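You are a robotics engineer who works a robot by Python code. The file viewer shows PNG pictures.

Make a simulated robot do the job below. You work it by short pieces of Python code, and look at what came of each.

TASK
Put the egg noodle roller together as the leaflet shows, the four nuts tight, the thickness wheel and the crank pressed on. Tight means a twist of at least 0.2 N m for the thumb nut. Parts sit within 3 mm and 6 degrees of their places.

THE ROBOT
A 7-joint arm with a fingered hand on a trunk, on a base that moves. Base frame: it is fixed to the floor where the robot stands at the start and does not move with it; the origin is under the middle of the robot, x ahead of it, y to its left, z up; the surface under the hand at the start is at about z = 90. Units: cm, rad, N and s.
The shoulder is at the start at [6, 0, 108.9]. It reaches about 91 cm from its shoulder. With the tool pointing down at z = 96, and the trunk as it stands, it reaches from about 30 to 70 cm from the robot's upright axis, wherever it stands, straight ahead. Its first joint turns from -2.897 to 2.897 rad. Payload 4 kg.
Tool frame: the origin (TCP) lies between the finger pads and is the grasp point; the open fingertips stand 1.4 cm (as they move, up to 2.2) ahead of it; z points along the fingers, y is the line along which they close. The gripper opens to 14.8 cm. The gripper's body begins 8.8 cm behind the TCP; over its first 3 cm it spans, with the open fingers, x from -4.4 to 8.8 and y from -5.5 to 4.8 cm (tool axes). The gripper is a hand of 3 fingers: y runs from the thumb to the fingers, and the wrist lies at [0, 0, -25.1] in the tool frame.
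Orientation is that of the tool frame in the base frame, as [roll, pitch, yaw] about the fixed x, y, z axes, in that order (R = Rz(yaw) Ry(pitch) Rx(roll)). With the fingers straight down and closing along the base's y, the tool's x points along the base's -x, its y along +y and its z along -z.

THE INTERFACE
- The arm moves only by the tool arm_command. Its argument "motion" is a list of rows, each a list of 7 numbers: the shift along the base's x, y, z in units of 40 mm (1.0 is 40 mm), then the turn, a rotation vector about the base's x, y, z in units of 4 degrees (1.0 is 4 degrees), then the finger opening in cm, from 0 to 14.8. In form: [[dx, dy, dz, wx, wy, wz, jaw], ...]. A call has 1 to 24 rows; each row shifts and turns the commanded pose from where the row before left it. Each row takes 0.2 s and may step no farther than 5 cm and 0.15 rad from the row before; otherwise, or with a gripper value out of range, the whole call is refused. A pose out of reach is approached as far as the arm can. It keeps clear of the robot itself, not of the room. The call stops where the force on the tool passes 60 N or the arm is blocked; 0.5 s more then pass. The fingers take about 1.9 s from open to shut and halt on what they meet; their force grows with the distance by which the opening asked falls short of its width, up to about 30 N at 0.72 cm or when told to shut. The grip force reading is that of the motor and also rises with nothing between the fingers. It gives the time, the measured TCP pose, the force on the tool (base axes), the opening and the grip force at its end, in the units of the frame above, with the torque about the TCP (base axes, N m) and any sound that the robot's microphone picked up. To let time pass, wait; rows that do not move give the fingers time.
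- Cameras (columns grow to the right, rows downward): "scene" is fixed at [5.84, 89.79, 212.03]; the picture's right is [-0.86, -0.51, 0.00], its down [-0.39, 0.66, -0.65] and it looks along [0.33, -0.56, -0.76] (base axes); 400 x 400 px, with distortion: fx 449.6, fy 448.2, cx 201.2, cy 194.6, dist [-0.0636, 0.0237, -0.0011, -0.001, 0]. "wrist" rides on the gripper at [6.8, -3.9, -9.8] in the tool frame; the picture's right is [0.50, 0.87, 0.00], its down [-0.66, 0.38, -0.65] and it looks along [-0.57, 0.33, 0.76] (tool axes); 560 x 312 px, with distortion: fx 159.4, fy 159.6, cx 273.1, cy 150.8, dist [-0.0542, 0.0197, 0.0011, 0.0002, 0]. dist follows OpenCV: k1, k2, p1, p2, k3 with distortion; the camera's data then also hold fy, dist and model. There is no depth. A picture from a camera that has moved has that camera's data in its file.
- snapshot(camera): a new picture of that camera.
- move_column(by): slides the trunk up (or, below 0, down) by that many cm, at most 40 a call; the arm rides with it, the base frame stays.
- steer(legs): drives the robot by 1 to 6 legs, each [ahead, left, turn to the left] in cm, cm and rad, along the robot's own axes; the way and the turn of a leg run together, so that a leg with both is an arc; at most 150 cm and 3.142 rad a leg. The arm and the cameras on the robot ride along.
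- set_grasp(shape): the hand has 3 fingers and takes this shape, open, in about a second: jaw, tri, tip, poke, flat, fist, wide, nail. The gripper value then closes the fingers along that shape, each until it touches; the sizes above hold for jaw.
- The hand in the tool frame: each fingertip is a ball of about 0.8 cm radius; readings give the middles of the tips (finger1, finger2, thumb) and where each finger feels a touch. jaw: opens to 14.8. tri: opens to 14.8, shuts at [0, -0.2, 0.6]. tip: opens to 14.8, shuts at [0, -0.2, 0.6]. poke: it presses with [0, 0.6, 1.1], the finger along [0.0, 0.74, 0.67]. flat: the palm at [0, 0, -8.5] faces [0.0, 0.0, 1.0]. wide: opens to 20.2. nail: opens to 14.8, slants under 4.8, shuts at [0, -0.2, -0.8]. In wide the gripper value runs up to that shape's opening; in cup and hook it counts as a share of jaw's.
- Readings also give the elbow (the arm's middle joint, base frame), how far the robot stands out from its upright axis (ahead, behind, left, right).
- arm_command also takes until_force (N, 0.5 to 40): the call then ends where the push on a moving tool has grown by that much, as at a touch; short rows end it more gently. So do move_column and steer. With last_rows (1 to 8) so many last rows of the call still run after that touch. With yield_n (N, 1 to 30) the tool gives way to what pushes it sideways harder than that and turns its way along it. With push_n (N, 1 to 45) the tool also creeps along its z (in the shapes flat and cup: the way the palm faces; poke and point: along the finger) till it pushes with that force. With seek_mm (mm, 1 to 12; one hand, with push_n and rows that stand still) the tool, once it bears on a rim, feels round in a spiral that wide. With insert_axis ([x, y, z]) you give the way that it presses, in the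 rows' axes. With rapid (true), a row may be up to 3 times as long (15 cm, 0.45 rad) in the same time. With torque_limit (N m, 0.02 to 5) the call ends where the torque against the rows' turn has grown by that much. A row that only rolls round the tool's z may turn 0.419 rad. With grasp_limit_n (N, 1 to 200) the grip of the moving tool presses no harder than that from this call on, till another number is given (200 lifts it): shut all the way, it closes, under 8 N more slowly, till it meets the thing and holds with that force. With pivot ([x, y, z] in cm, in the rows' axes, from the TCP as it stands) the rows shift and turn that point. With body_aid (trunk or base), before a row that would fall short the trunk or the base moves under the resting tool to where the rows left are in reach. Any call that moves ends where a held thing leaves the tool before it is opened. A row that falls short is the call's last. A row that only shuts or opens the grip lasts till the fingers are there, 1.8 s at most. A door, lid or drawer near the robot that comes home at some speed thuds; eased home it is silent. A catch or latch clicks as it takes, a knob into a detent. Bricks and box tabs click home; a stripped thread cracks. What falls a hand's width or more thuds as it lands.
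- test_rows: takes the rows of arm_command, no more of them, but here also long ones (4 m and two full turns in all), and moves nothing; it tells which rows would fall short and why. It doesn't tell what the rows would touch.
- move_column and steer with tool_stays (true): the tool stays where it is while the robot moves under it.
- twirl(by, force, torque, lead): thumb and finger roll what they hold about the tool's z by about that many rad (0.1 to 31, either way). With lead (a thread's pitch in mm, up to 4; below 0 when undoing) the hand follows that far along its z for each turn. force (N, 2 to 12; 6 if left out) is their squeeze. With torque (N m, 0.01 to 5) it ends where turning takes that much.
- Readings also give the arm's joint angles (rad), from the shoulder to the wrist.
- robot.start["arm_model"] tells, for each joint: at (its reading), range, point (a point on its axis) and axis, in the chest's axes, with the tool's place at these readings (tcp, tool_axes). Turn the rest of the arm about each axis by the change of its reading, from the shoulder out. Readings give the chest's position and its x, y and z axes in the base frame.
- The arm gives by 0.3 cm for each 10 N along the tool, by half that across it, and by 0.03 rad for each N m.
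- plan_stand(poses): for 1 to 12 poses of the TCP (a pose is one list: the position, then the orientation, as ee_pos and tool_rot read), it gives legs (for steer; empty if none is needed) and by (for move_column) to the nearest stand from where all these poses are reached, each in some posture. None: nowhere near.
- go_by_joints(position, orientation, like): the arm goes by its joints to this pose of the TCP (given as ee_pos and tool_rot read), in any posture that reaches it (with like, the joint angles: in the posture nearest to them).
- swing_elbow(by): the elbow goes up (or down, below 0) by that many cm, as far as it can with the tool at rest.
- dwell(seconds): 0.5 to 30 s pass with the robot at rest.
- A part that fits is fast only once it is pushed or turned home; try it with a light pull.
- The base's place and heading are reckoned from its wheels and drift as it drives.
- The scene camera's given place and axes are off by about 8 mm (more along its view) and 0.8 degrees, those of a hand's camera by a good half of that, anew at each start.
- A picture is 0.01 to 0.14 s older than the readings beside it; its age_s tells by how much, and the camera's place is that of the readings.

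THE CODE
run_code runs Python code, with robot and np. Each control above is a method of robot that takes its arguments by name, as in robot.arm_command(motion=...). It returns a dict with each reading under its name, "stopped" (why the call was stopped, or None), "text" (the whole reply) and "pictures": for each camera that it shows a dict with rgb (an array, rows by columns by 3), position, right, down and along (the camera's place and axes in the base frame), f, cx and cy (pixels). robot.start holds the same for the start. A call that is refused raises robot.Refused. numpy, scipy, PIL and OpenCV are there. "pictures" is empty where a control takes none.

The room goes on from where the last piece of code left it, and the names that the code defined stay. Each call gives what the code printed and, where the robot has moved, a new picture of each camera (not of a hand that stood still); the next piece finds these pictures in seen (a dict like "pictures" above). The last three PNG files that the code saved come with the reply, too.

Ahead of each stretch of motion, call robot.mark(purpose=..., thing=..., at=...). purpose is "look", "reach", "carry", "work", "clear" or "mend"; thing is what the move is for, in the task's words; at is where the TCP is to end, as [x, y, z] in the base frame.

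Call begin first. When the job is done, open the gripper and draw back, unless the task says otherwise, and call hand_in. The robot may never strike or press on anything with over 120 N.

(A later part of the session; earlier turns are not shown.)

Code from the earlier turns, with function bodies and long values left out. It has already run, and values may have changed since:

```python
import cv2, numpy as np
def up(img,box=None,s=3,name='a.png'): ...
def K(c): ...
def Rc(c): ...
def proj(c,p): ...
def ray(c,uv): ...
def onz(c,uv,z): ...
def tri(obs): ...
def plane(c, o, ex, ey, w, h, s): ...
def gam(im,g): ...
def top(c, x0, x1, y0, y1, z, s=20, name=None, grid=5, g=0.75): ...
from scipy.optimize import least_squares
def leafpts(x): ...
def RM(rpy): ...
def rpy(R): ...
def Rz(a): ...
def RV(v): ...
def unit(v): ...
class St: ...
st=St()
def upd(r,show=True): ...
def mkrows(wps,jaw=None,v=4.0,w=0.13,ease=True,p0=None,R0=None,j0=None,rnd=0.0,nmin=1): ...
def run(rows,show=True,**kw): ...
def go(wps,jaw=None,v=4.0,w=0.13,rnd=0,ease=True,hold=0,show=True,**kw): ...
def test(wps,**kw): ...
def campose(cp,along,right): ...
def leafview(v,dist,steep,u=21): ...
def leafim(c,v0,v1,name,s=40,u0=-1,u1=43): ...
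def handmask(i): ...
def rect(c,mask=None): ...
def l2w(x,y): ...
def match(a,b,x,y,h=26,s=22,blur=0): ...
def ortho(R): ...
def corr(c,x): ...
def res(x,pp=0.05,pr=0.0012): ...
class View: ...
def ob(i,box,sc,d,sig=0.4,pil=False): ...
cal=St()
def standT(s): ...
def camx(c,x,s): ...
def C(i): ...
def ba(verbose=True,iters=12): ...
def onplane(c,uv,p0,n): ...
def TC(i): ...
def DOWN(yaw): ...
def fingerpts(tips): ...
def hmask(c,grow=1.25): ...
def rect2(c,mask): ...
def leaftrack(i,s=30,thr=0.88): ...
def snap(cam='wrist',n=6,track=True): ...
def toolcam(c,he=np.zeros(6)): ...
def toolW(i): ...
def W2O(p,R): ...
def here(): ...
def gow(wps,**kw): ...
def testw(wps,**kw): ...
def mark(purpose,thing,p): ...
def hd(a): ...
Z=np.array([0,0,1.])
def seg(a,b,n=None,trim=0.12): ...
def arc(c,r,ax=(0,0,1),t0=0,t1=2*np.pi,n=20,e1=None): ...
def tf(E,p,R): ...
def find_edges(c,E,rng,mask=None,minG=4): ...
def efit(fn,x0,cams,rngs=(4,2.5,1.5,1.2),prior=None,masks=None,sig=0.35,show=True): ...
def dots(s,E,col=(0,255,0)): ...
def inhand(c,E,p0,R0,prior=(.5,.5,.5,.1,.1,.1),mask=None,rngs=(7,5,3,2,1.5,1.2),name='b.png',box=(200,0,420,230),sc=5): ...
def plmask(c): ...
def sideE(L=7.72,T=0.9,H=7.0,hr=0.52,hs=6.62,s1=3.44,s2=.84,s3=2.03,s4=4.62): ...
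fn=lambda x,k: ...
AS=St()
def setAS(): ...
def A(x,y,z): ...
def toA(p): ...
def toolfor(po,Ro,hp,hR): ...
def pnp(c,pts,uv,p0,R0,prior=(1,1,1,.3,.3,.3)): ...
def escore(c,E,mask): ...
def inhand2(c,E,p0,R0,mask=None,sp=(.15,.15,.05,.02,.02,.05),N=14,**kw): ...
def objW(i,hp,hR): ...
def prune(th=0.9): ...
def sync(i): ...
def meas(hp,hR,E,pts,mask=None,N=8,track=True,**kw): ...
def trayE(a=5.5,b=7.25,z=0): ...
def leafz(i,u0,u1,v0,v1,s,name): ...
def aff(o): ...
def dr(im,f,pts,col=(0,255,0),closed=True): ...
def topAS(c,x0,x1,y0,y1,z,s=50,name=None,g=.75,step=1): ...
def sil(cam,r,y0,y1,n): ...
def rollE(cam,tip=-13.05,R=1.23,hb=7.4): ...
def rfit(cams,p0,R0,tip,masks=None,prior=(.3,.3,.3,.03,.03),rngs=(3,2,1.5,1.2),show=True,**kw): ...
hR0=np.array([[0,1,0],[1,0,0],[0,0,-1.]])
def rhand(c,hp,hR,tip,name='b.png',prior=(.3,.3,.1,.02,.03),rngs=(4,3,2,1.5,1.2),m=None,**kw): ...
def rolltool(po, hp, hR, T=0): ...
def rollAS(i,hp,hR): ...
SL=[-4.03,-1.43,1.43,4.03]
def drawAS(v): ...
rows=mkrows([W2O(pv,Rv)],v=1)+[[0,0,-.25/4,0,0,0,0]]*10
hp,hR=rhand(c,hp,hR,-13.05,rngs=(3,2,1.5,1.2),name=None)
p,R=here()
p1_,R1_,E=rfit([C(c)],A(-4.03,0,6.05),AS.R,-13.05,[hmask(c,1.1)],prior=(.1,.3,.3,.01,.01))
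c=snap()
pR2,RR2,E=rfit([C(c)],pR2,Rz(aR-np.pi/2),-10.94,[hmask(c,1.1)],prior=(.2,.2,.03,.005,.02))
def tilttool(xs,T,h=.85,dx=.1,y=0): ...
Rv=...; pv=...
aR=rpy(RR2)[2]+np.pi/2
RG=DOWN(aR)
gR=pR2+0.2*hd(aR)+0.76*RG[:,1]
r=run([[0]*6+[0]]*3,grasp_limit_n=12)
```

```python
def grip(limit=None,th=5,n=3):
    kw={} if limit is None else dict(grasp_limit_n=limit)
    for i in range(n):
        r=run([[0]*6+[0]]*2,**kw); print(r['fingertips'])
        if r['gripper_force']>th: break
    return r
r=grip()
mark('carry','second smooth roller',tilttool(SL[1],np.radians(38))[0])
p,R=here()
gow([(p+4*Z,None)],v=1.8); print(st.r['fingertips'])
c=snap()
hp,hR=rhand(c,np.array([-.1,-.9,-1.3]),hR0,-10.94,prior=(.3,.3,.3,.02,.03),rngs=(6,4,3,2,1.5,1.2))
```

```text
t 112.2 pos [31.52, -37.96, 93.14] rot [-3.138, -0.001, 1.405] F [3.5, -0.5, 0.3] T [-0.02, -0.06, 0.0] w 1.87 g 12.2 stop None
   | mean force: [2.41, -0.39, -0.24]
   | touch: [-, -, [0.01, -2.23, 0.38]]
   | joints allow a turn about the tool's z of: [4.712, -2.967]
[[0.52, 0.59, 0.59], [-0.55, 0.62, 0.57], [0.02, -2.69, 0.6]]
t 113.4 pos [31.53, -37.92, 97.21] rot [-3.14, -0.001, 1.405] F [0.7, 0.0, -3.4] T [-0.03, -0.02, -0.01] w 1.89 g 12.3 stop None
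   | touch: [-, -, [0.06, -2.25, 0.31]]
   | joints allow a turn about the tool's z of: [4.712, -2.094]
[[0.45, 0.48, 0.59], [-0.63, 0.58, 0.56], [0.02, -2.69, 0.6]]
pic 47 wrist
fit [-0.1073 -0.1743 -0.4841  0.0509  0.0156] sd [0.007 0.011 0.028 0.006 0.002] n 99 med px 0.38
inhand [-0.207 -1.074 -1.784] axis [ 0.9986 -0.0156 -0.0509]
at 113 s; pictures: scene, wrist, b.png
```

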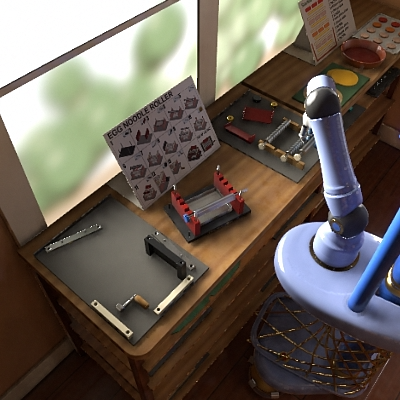

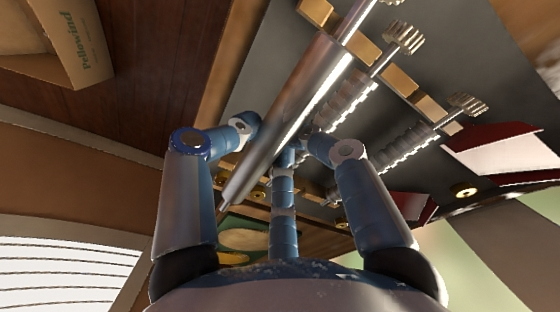

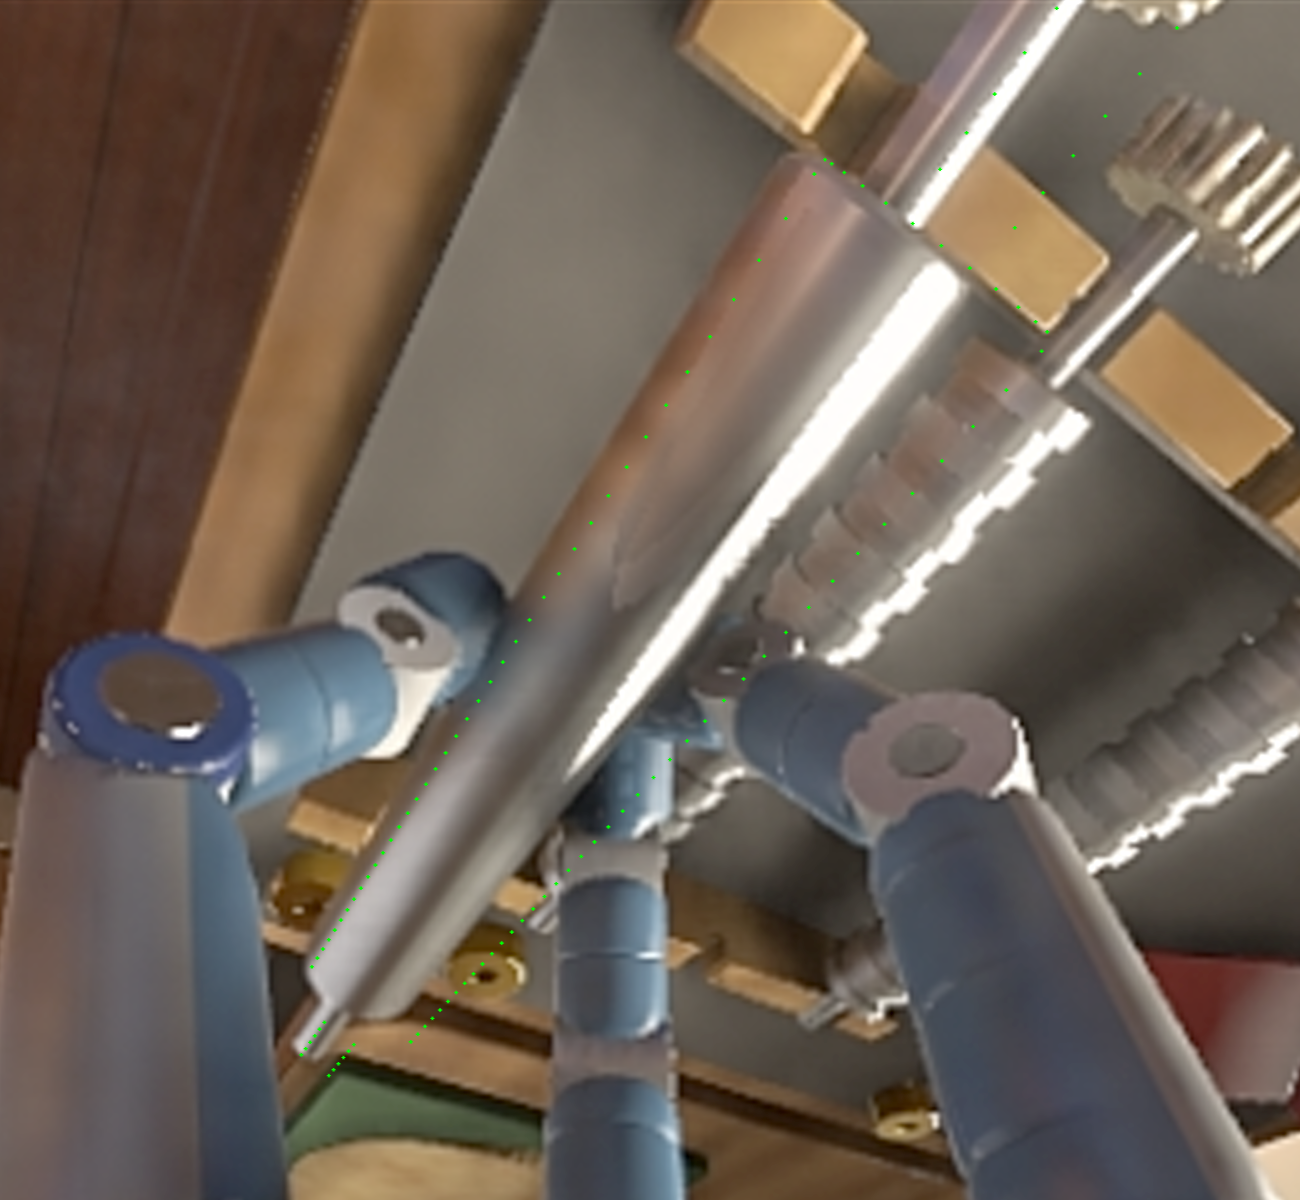

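```python
def rhand2(c,hp,hR,tip,name='b.png',sp=(.15,.15,.3,.02,.02),N=16,zp=.15,**kw):
    rs=np.random.RandomState(1); tc=TC(c); best=None
    m=np.zeros((312,560),np.uint8); m[125:,:215]=1
    for i in range(N):
        d=rs.randn(5)*sp*(i>0)
        p,R,E=rfit([tc],hp+d[:3],hR@RV([d[3],0,d[4]]),tip,[m],prior=(.3,.3,zp,.03,.03),rngs=(4,3,2,1.5,1.2),show=False,**kw)
        s=escore(tc,E,m)
        if best is None or s>best[0]: best=(s,p,R,E)
    s,p,R,E=best
    if name: View(tc,(160,0,420,240),5,0.75).dots(E).save(name)
    print('score',round(s,1),len(E),'inhand',p.round(3),'axis',R[:,1].round(4)); return p,R
hp,hR=rhand2(c,np.array([-.1,-1.15,-.35]),hR0,-10.94,name='c.png')
def tiltplace(xs,T,hp,hR,h=.85,dx=.1,up=0,y=0):
    R=AS.R@RV([0,T,0])@AS.R.T@DOWN(AS.a+np.pi/2)
    a=R@hR[:,1]; R=RV(np.cross(a,AS.R[:,1]))@R
    G=hp+hR[:,1]*0; G=np.array([hp[0],-.72,.6])
    return A(xs+dx,y,6.05+h+up)-R@G,R
T=np.radians(38)
pv,Rv=tiltplace(SL[1],T,hp,hR,up=1.8); print(pv)
p,R=here()
gow([(np.r_[p[:2]+[2,3],104.5],None),(np.r_[pv[:2]+[-3,-6],106],Rv),(np.r_[pv[:2],104.5],Rv),(pv,Rv)],rnd=2.5,v=3.5,w=.11)
c=snap(); leaftrack(c['id']); ba(False,iters=6); prune(); setAS(); print(st.r['fingertips'],st.r['joint angles'])
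hp,hR=rhand2(c,hp,hR,-10.94); po,Ro=rollAS(c['id'],hp,hR)
drawAS(View(C(c),(100,0,460,240),4.5,0.7)).ticks().save('a.png')
```

```text
score 61.3 138 inhand [-0.174 -1.082 -0.252] axis [0.996  0.0185 0.0869]
[ 50.22778757   5.95309454 100.38555767]
t 117.4 pos [50.36, 6.27, 100.36] rot [-2.476, -0.079, 1.037] F [-0.2, -0.6, -3.8] T [0.01, 0.01, -0.03] w 1.63 g 11.9 stop None
   | touch: [-, [-2.21, 0.43, -1.49], [0.17, -1.97, -0.65]]
   | joints allow a turn about the tool's z of: [2.967, -4.363]
pic 48 wrist
leaf 48 1 [0.21 0.28]
he [-0.5527  0.109  -0.1401 -0.0043 -0.0065 -0.0063] sd [0.0195 0.0348 0.0348 0.0005 0.0006 0.0006]
sc [ 0.1483  0.25    0.1001 -0.0016  0.0147 -0.0001] chi 299.0 1542 prior 112.0 tips [ 2.1  1.1 -2.1  0.2 -1.2 -1.3 -0.6 -0.4 -1.1  1.4 -0.7 -1.7]
{1: array([-0.303 , -0.0571,  0.0017]), 2: array([-0.2825, -0.1141,  0.0041])}
pruned 0
AS [50.496  5.65  91.658] -0.4939 hx 6.621 hy 8.514 top 102.19
[[0.55, 0.07, 0.54], [-0.58, 0.09, 0.34], [0.01, -1.95, 0.39]] [-0.314, 0.833, -0.663, 1.306, 0.679, 1.827, 0.115]
score 46.1 138 inhand [ 0.083 -0.863  0.105] axis [ 0.9935 -0.0144  0.1129]
roller ends in AS [-1.68  8.74  9.04] [-0.9  -8.25  9.09] mid [-1.29  0.24  9.06]
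at 117 s; pictures: scene, wrist, c.png, b.png, a.png
```

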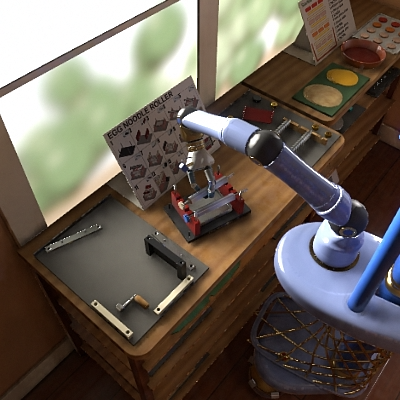

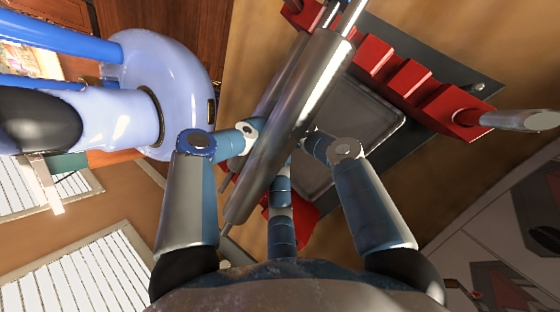

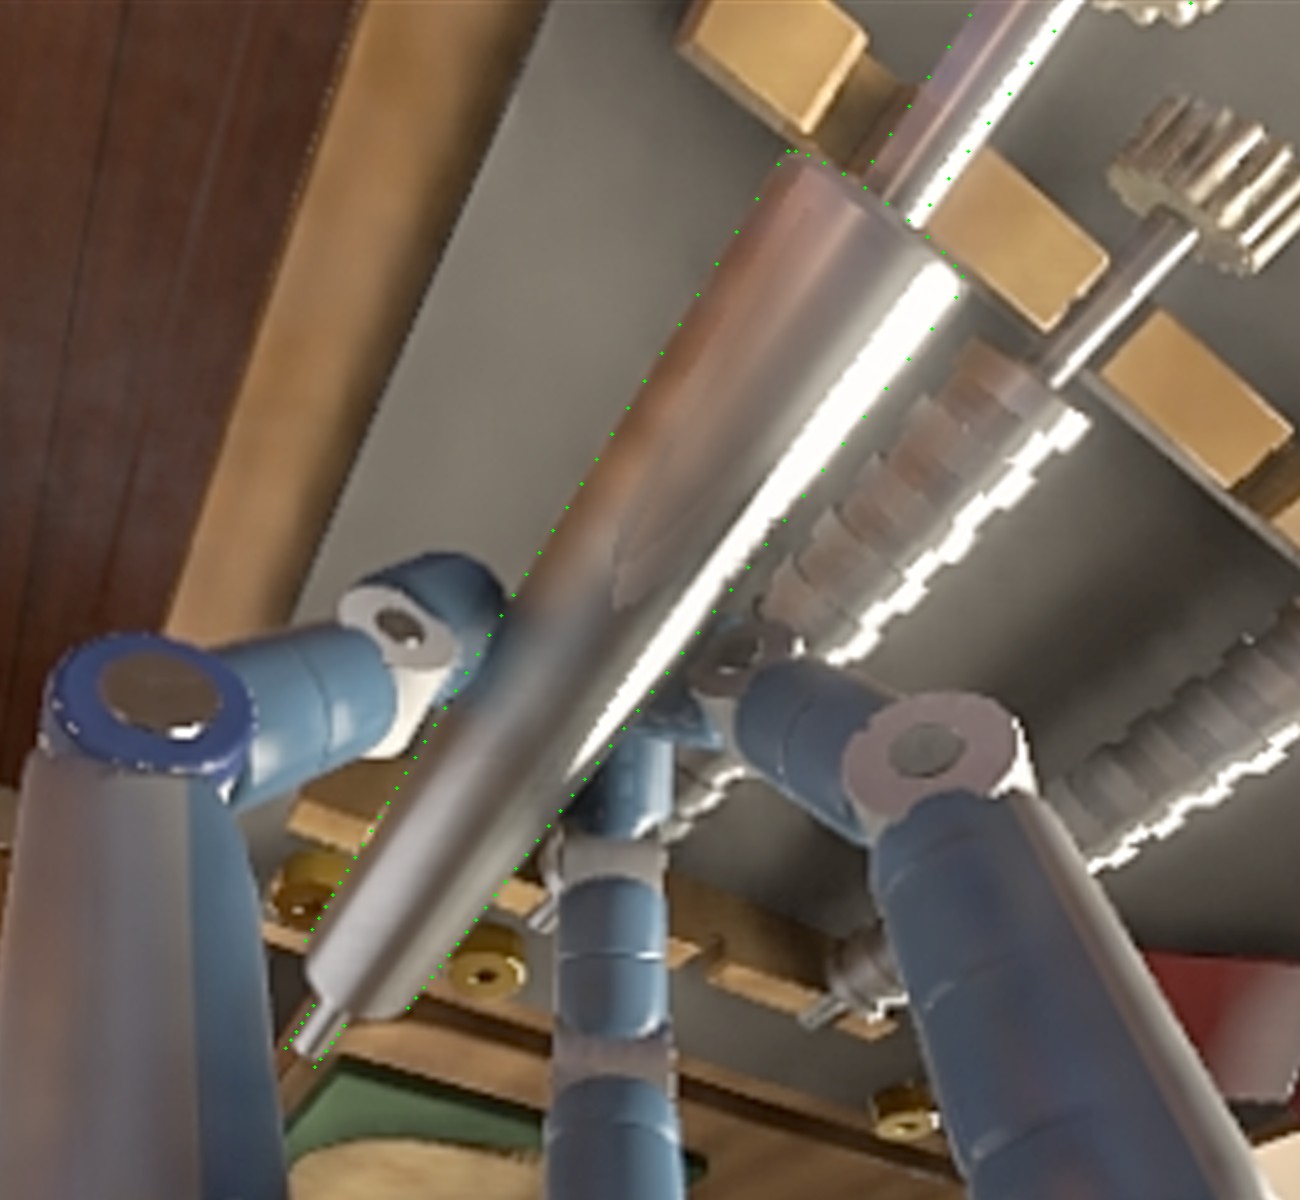

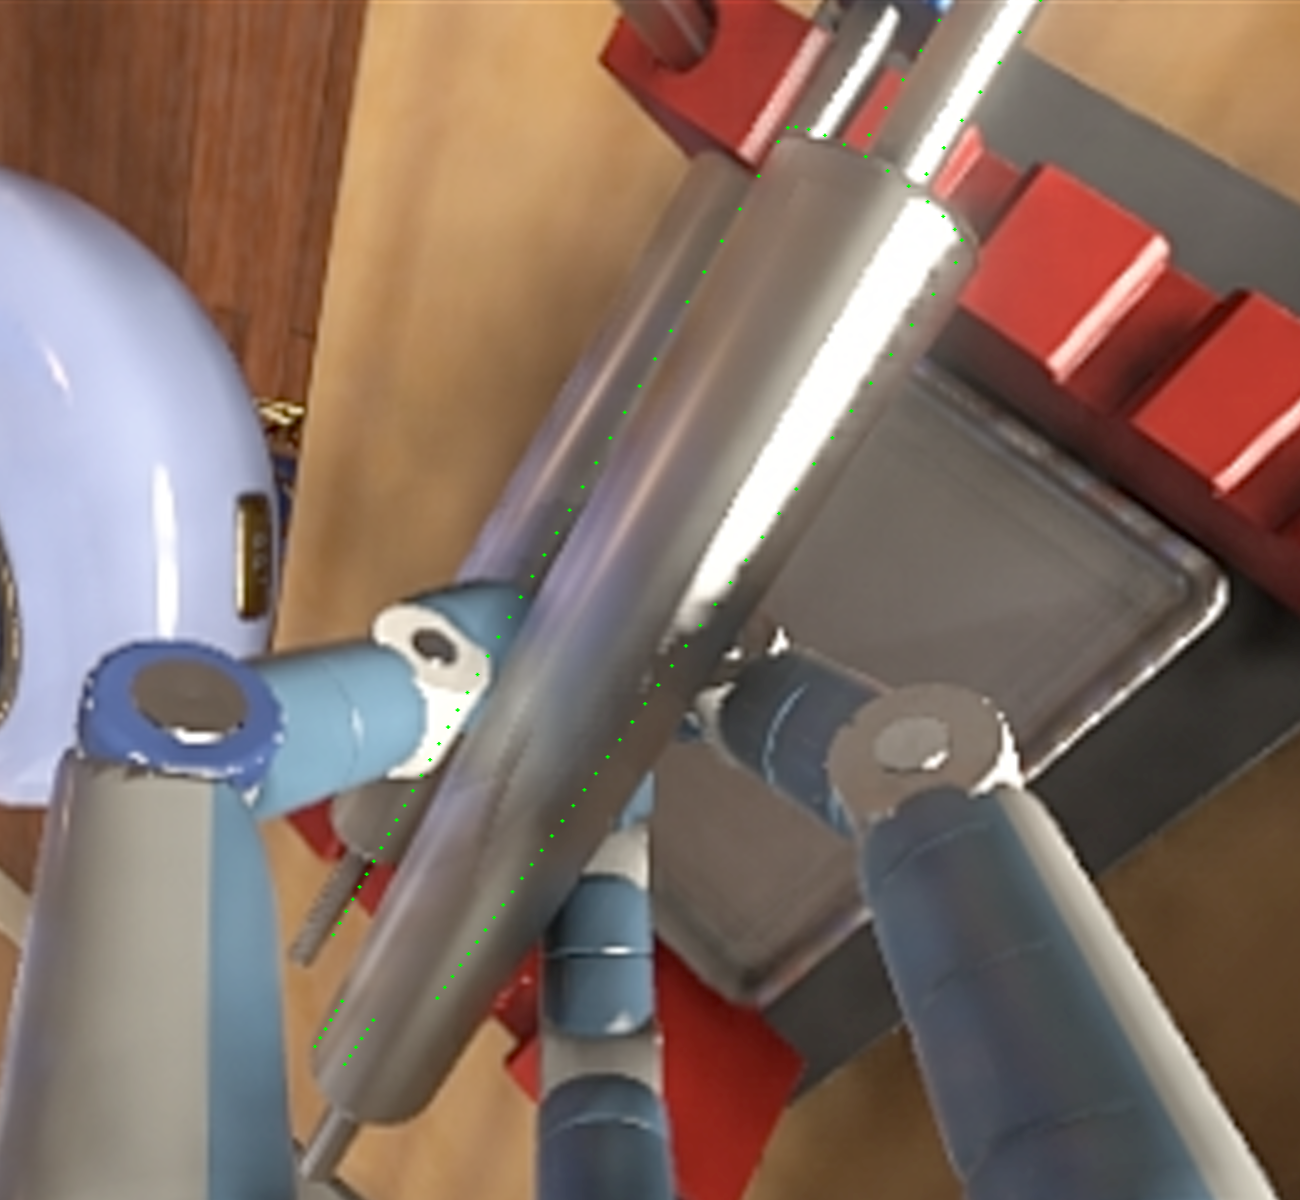

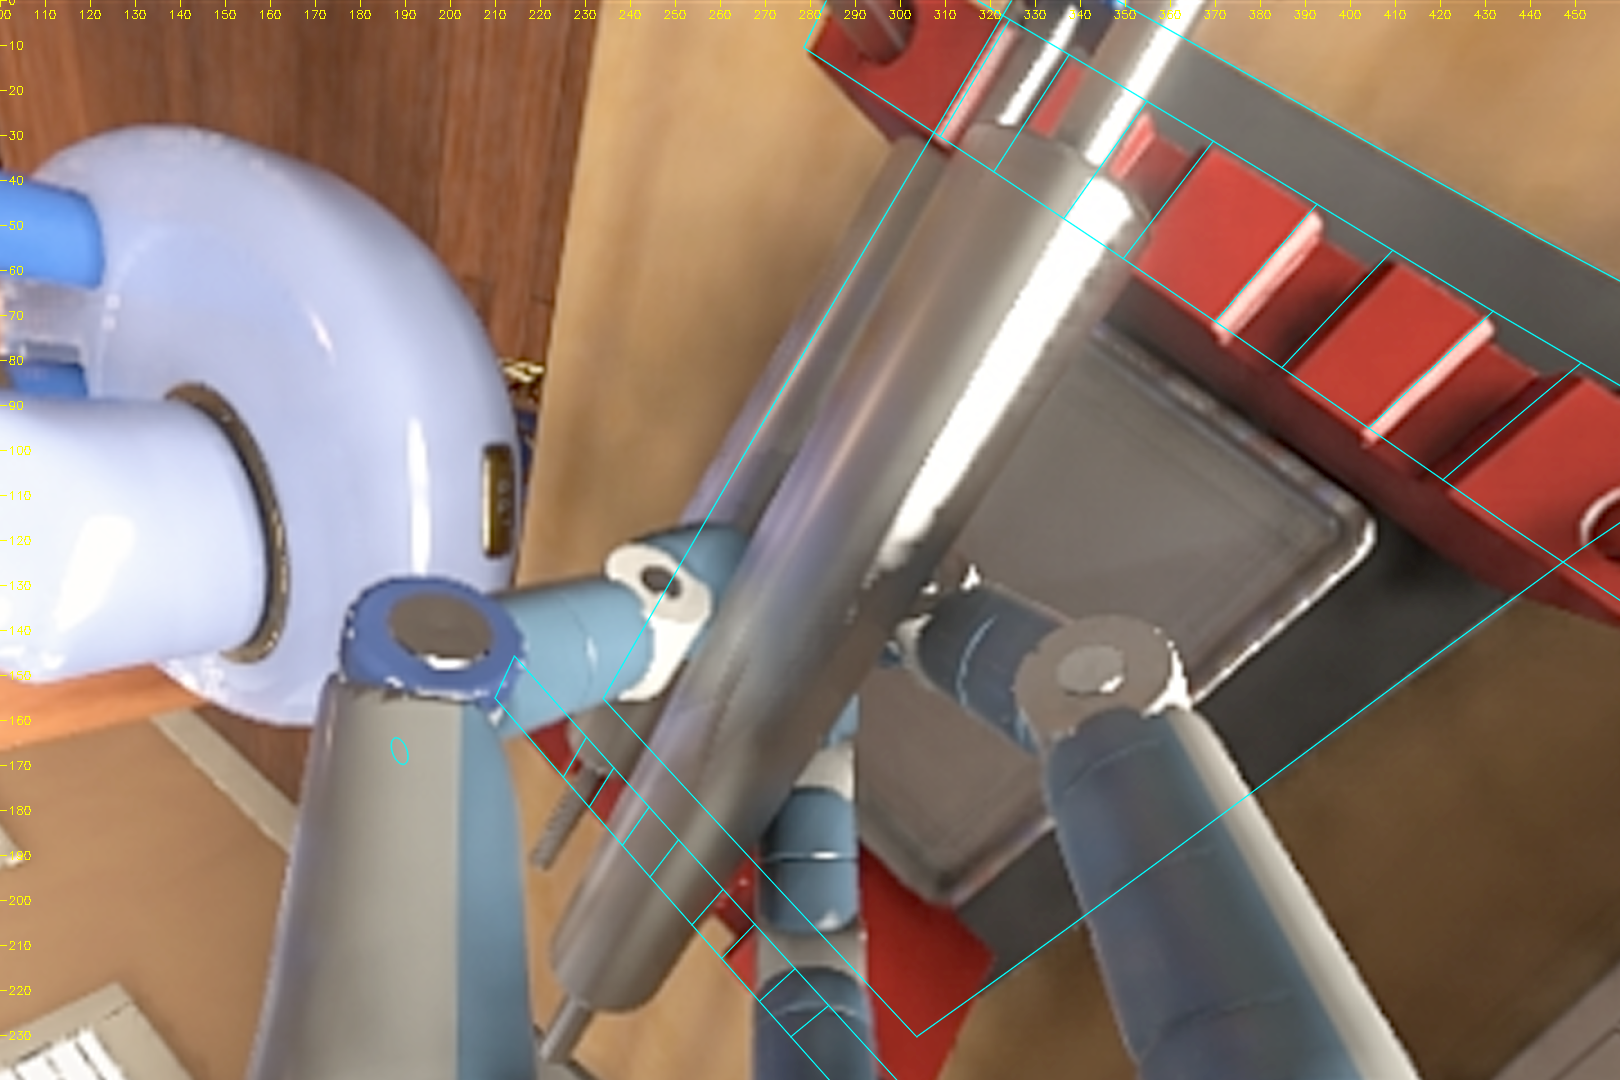

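```python
def rman(c,tip,tipuv,lines,p0,R0,R=1.23,hb=7.4):
    """lines: uv of near-left, near-right body corners, far-left, far-right silhouette points"""
    tc=TC(c)
    def pose(x): return p0+x[:3],R0@RV([x[3],0,x[4]])
    def f(x):
        p,Ro=pose(x); cam=Ro.T@(tc['position']-p); S=sil(cam,R,-hb,hb,2); S[:,1]=[-hb,hb,-hb,hb]
        u=proj(tc,S[:,:3]@Ro.T+p)
        if u[1,0]>u[3,0]: u=u[[2,3,0,1]]
        return np.r_[(u[[1,3,0,2]]-lines).ravel()/1.0,(proj(tc,p+Ro@[0,tip,0])-tipuv)/.4]
    r=least_squares(f,np.zeros(5)); print(r.fun.round(1)); return pose(r.x)
b0=np.array([160,0])
hp,hR=rman(c,-10.94,b0+np.array([316,1172])/5,b0+np.array([(778,143),(975,255),(316,1068),(432,1095)])/5,np.array([-.2,-.9,-1.3]),hR0); print(hp,hR[:,1])
hp,hR=rhand2(c,hp,hR,-10.94,N=1,zp=.05); po,Ro=rollAS(c['id'],hp,hR)
```

```text
[-1.  -0.6  0.5  0.8 -0.3 -5.1 -0.2  2.8  0.4  0.7]
[ 0.0384717  -0.89105762 -1.51860631] [ 0.98012784 -0.04561623  0.19305072]
score 73.0 138 inhand [ 0.017 -0.931 -1.581] axis [ 0.9834 -0.0439  0.1763]
roller ends in AS [-1.23  8.48 10.12] [ 0.61 -8.41 10.72] mid [-0.31  0.04 10.42]
at 117 s; pictures: b.png
```

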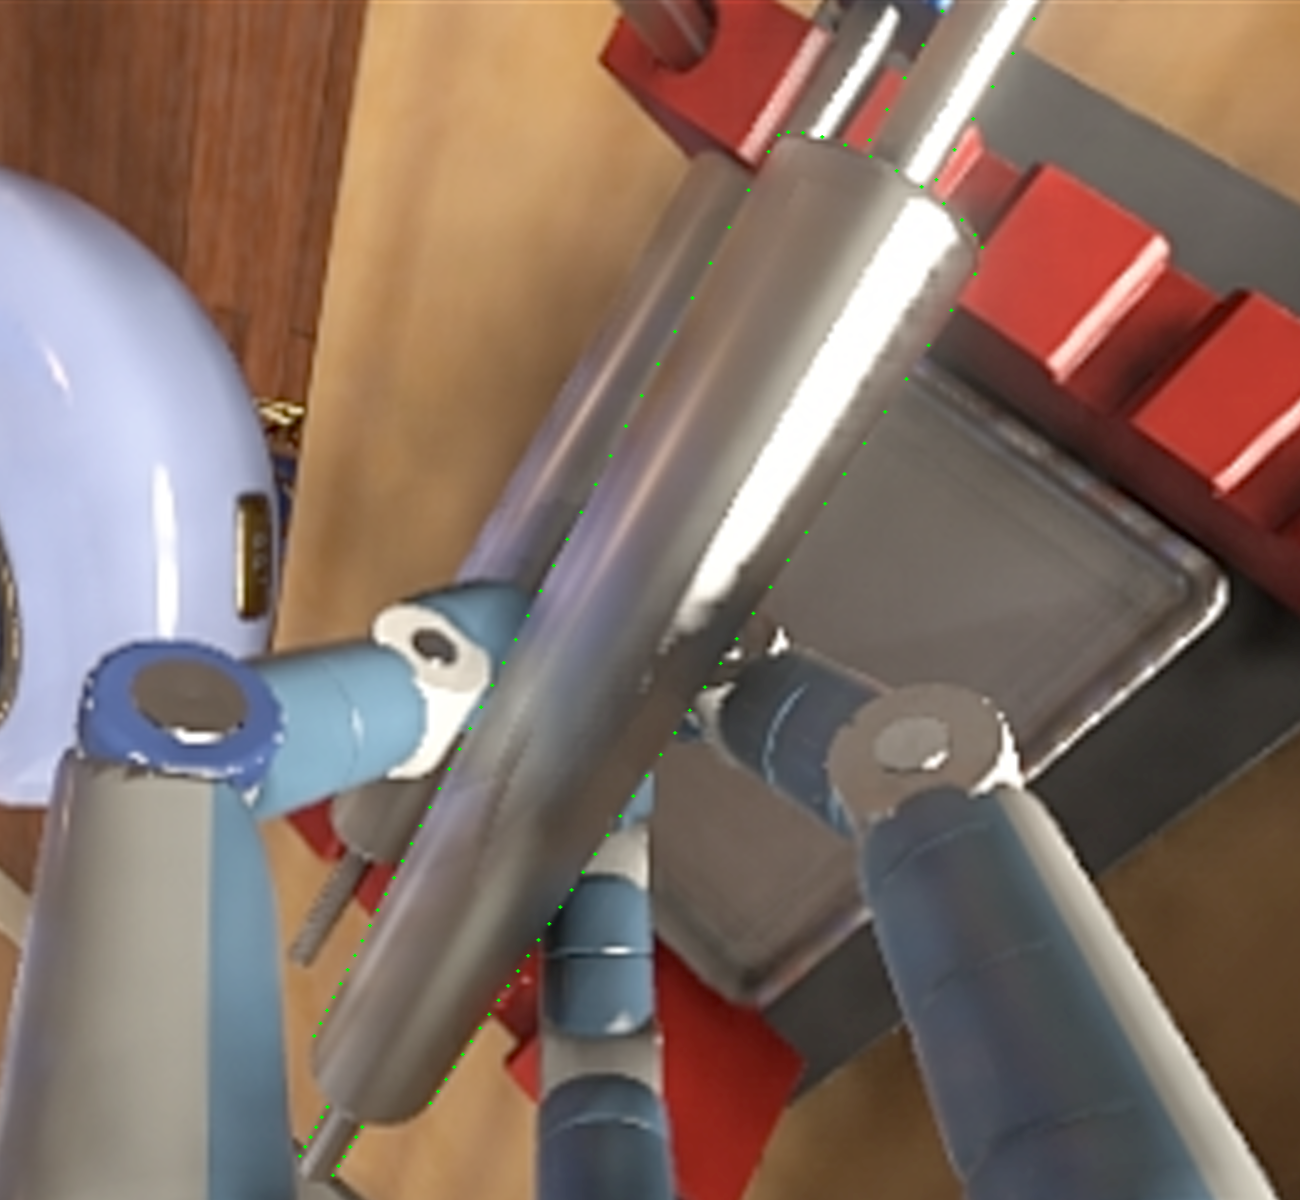

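```python
print(here())
print(hp,hR)
```

```text
(array([ 50.05188867,   6.15734697, 100.36      ]), array([[ 0.50370894,  0.70338063, -0.50153065],
       [ 0.86026117, -0.35537735,  0.36559222],
       [ 0.07891785, -0.61559941, -0.78409779]]))
[ 0.01684228 -0.93067594 -1.58095088] [[ 0.04383578  0.98336194  0.17628871]
 [ 0.99903029 -0.04387391 -0.00368335]
 [ 0.00411241  0.17627923 -0.98433161]]
at 117 s; pictures: none, as the robot has not moved
```

```python
c=snap(); print(c['id'],c['tips'])
v=drawAS(View(C(c['id']),None,2.5)); v.save('a.png')
s=snap('scene'); View(C(s['id']),(130,60,290,220),6).save('b.png')
print(toolW(c['id']))
T=np.radians(38)
p,R=tiltplace(SL[1],T,hp,hR); print(p,rpy(R),toA(p))
print(toA(toolW(c['id'])[0]))
```

```text
pic 49 wrist
49 [[0.55, 0.07, 0.54], [-0.58, 0.09, 0.34], [0.01, -1.95, 0.39]]
pic 50 scene
(array([ 50.04213623,   6.04398666, 100.25238671]), array([[ 0.50408177,  0.70109709, -0.50434556],
       [ 0.86027524, -0.35598185,  0.36497045],
       [ 0.07634185, -0.61785095, -0.78258043]]))
[50.06652766  5.7076398  98.57825881] [-2.47033313 -0.11151502  0.93320047] [-0.40543327 -0.15316771  6.91999202]
[-0.58635847  0.1314201   8.59411992]
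at 117 s; pictures: a.png, b.png
```

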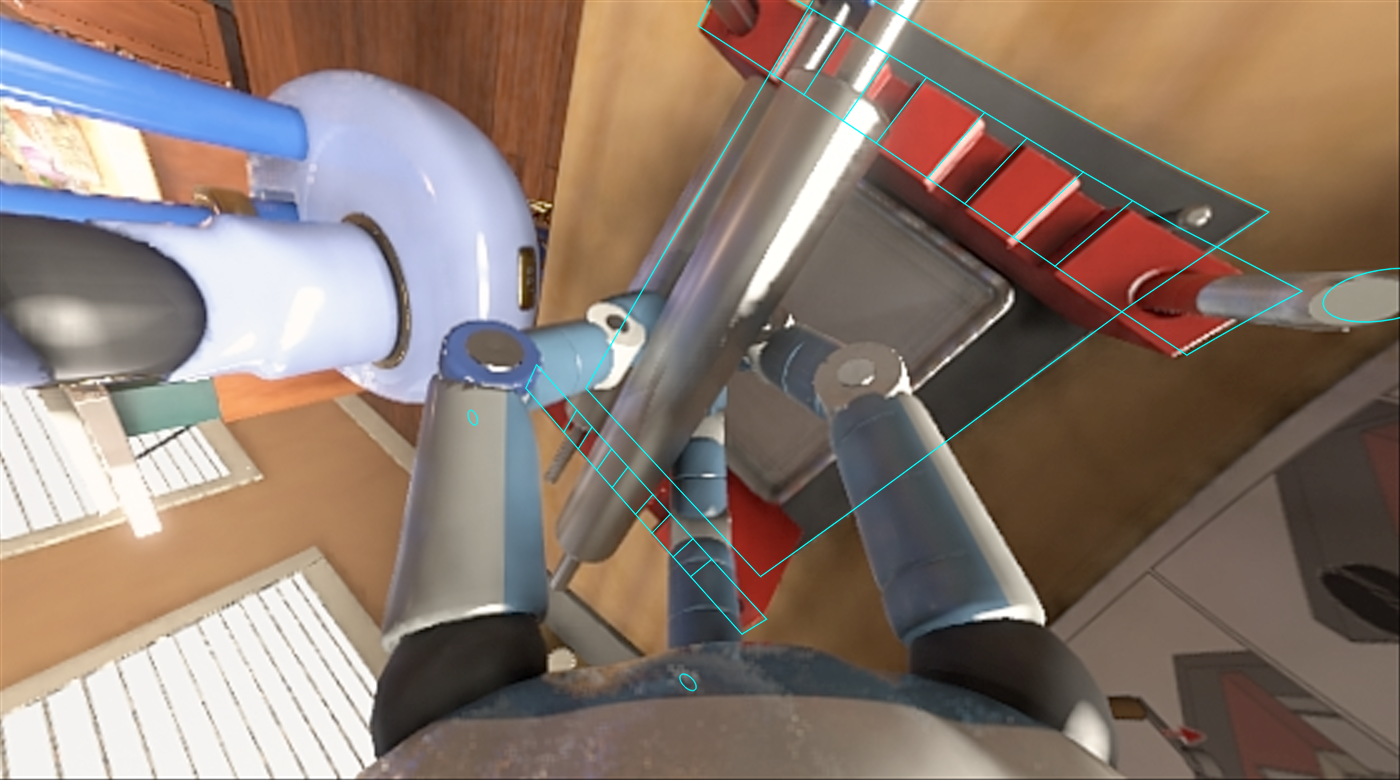

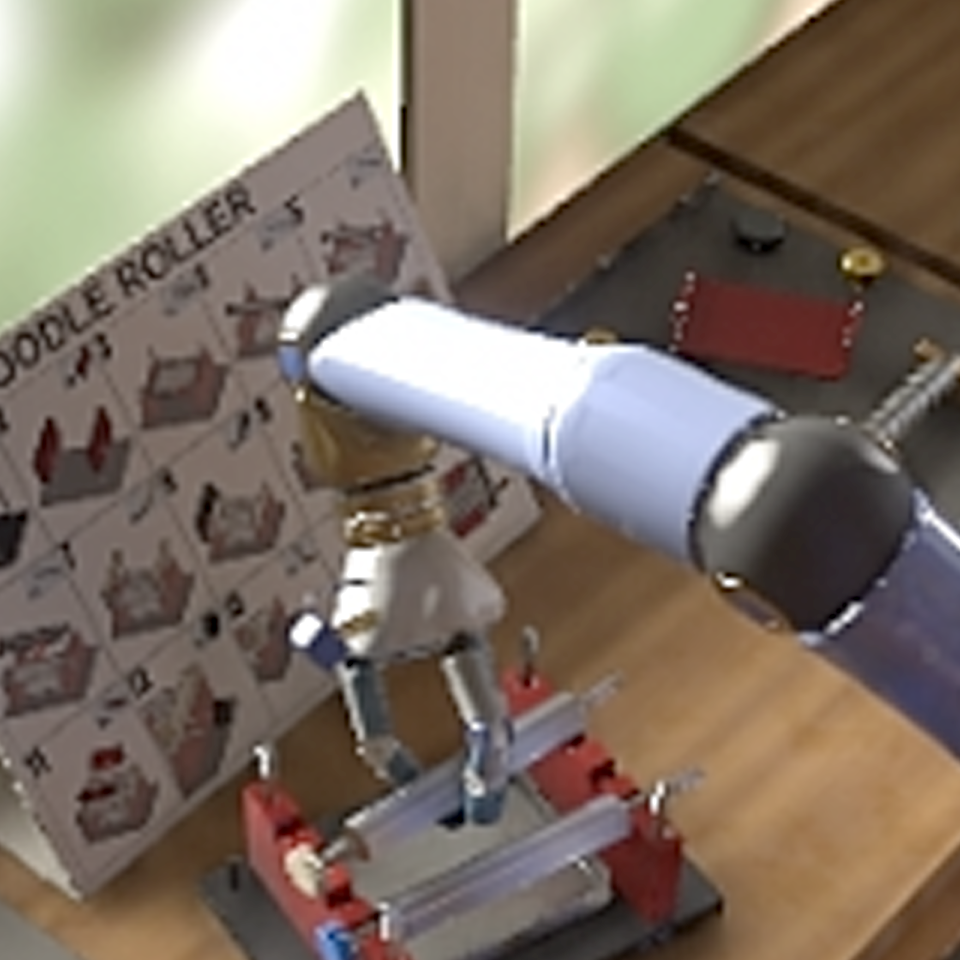

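```python
sync(49)
T=np.radians(38)
def tplace(xs,T,hx=0,h=.85,dx=.1,y=0,comp=0,up=0):
    R=AS.R@RV([0,T,0])@AS.R.T@DOWN(AS.a+np.pi/2); R=R@RV([0,comp,0])
    return A(xs+dx,y,6.05+h+up)-R@np.array([hx,-.72,.6]),R
for comp in (0,.04,-.04):
    p,R=tplace(SL[1],T,0,y=.08,comp=comp); po=p+R@hp; a=R@hR[:,1]
    print(comp,toA(po+8.5*a).round(2),toA(po).round(2),toA(po-8.5*a).round(2),[toA(p+R@np.array(t)).round(2) for t in c['tips']])
print(st.r['gripper_width'],st.r['gripper_force'])
```

```text
0 [-1.37  8.46  7.8 ] [-0.15  0.1   8.75] [ 1.06 -8.26  9.7 ] [array([-0.67,  0.63,  6.46]), array([-0.53, -0.5 ,  6.61]), array([-2.17,  0.09,  7.82])]
0.04 [-1.16  8.42  8.06] [-0.15  0.01  8.75] [ 0.86 -8.4   9.43] [array([-0.66,  0.63,  6.48]), array([-0.55, -0.51,  6.59]), array([-2.17,  0.08,  7.82])]
-0.04 [-1.58  8.48  7.53] [-0.15  0.18  8.75] [ 1.27 -8.11  9.96] [array([-0.68,  0.63,  6.44]), array([-0.52, -0.49,  6.62]), array([-2.17,  0.1 ,  7.82])]
1.63 11.9
at 117 s; pictures: none, as the robot has not moved
```

```python
p,R=tplace(SL[1],T,0,h=.7,y=.06,comp=0)
mark('carry','second smooth roller',p)
r=gow([(p,R)],v=1.0,w=.05,until_force=5)
c=snap(); print(c['tips'])
hp,hR=rhand2(c,hp,hR,-10.94)
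rollAS(c['id'],hp,hR); print(toA(toolW(c['id'])[0]),toA(p))
drawAS(View(C(c['id']),(160,0,460,260),4)).save('a.png')
```

```text
t 118.7 pos [50.66, 5.88, 98.54] rot [-2.485, -0.002, 1.07] F [-0.3, -0.2, -2.5] T [-0.04, 0.02, 0.02] w 1.63 g 11.9 stop None
   | touch: [-, [-2.25, 0.38, -1.52], [0.15, -1.9, -0.73]]
   | joints allow a turn about the tool's z of: [2.967, -4.363]
pic 51 wrist
[[0.55, 0.07, 0.54], [-0.58, 0.09, 0.34], [0.01, -1.95, 0.39]]
score 78.8 138 inhand [-0.057 -0.921 -1.592] axis [ 0.9829 -0.0427  0.1794]
roller ends in AS [-1.22  8.35  7.69] [ 1.18 -8.36  9.64] mid [-0.02 -0.01  8.66]
[-0.26281722  0.0539591   6.84096246] [-0.39323537  0.06        6.77953019]
at 119 s; pictures: scene, wrist, b.png, a.png
```

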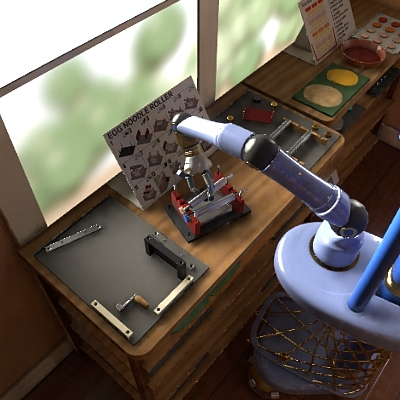

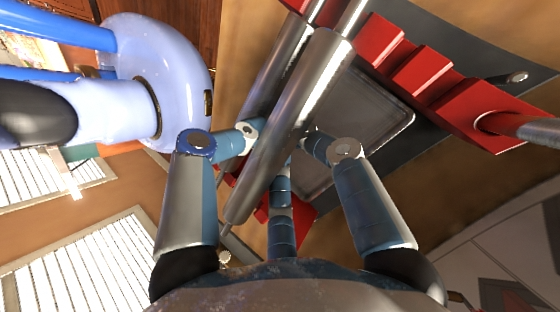

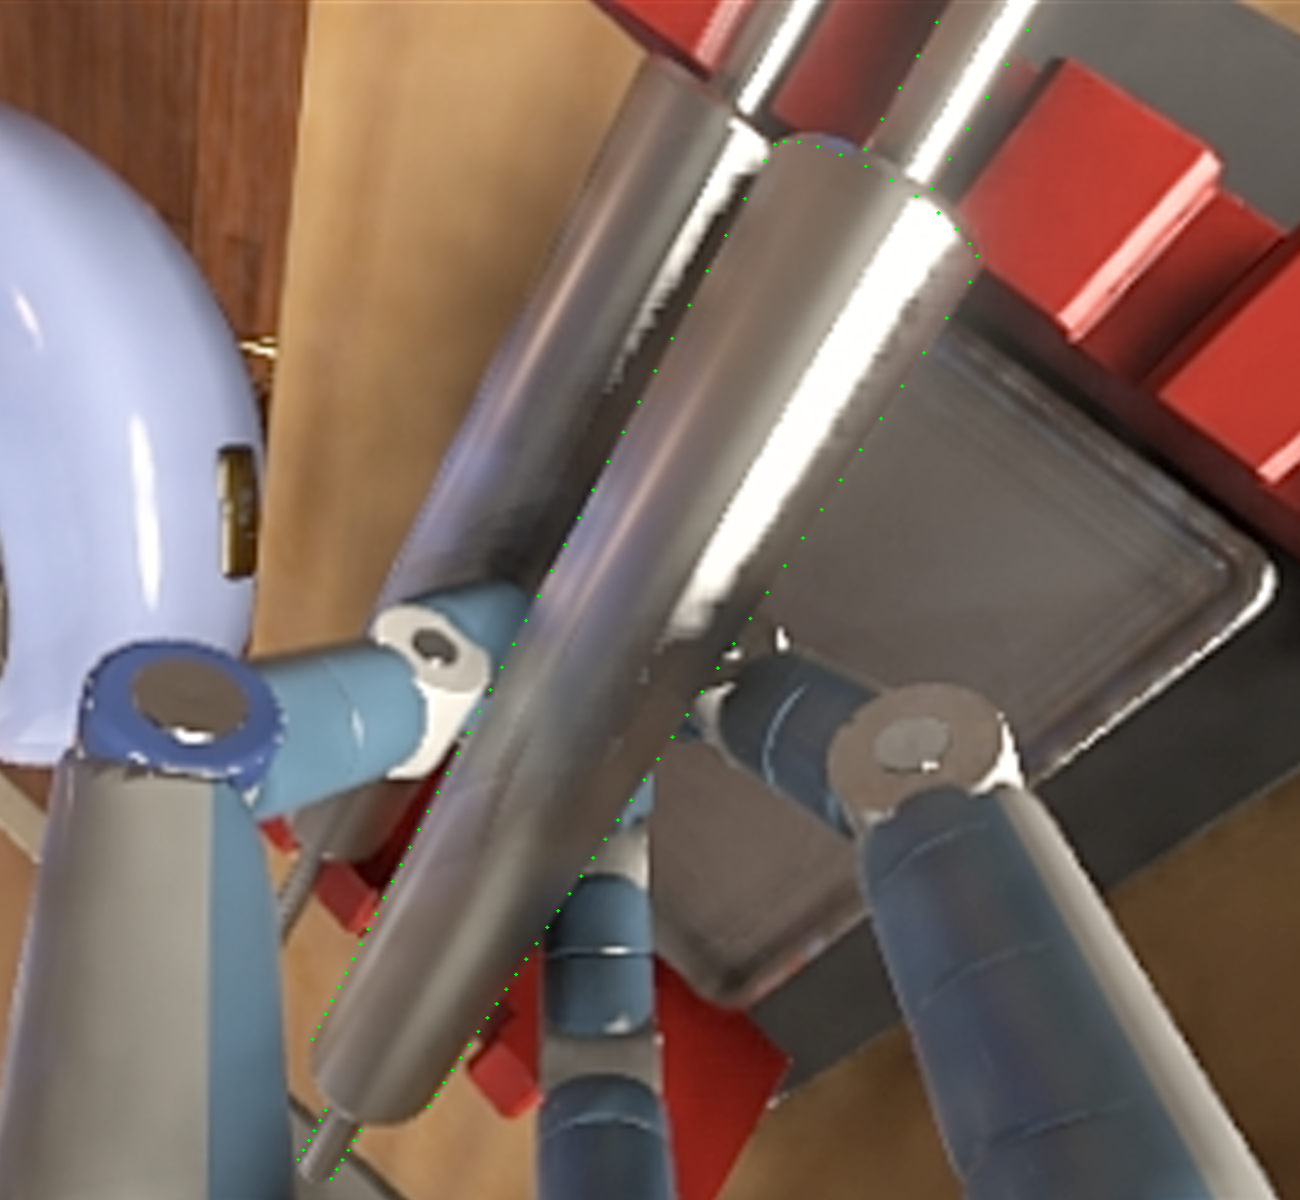

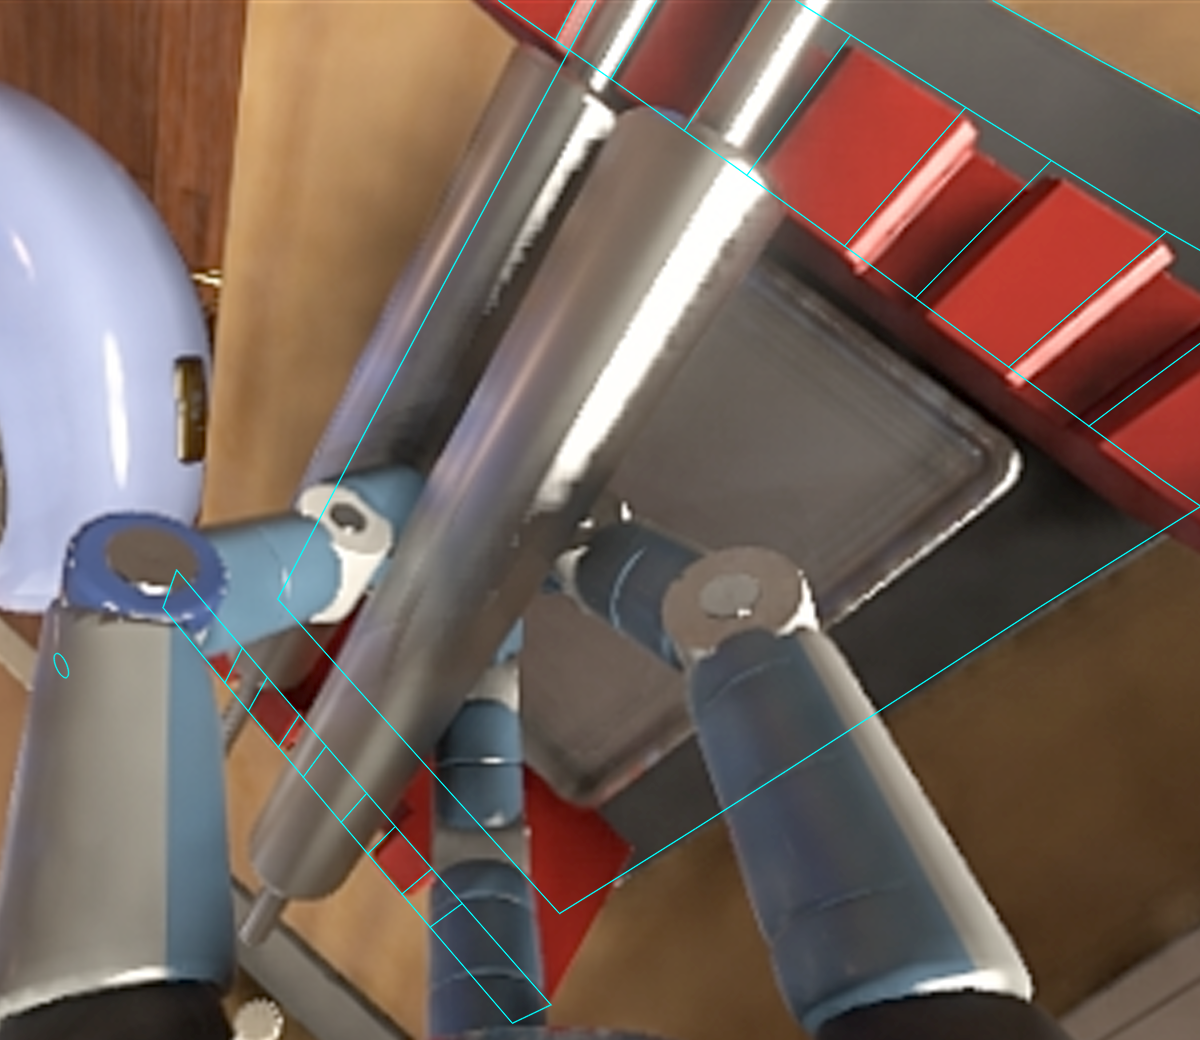

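```python
mark('carry','second smooth roller',p)
rows=[[0]*6+[j] for j in (1.9,2.1,2.3,2.5,2.7,2.9,3.1,3.3,3.5,3.7,3.9,4.1,4.4,4.7,4.7)]
r=run(rows)
c=snap(); print(c['tips'])
drawAS(View(C(c['id']),(160,0,460,260),4)).save('a.png')
s=snap('scene'); View(C(s['id']),(160,160,260,250),10).save('b.png')
```

```text
t 122.7 pos [50.67, 5.89, 98.51] rot [-2.485, -0.001, 1.07] F [-1.1, 0.8, -0.4] T [-0.02, 0.0, 0.01] w 4.69 g 0.0 stop None
   | mean force: [0.22, -0.31, -0.79]
   | joints allow a turn about the tool's z of: [2.967, -4.363]
pic 52 wrist
[[2.67, 1.58, 0.57], [-2.71, 1.51, 0.61], [-0.04, -3.07, 0.64]]
pic 53 scene
at 123 s; pictures: scene, wrist, a.png, b.png
```

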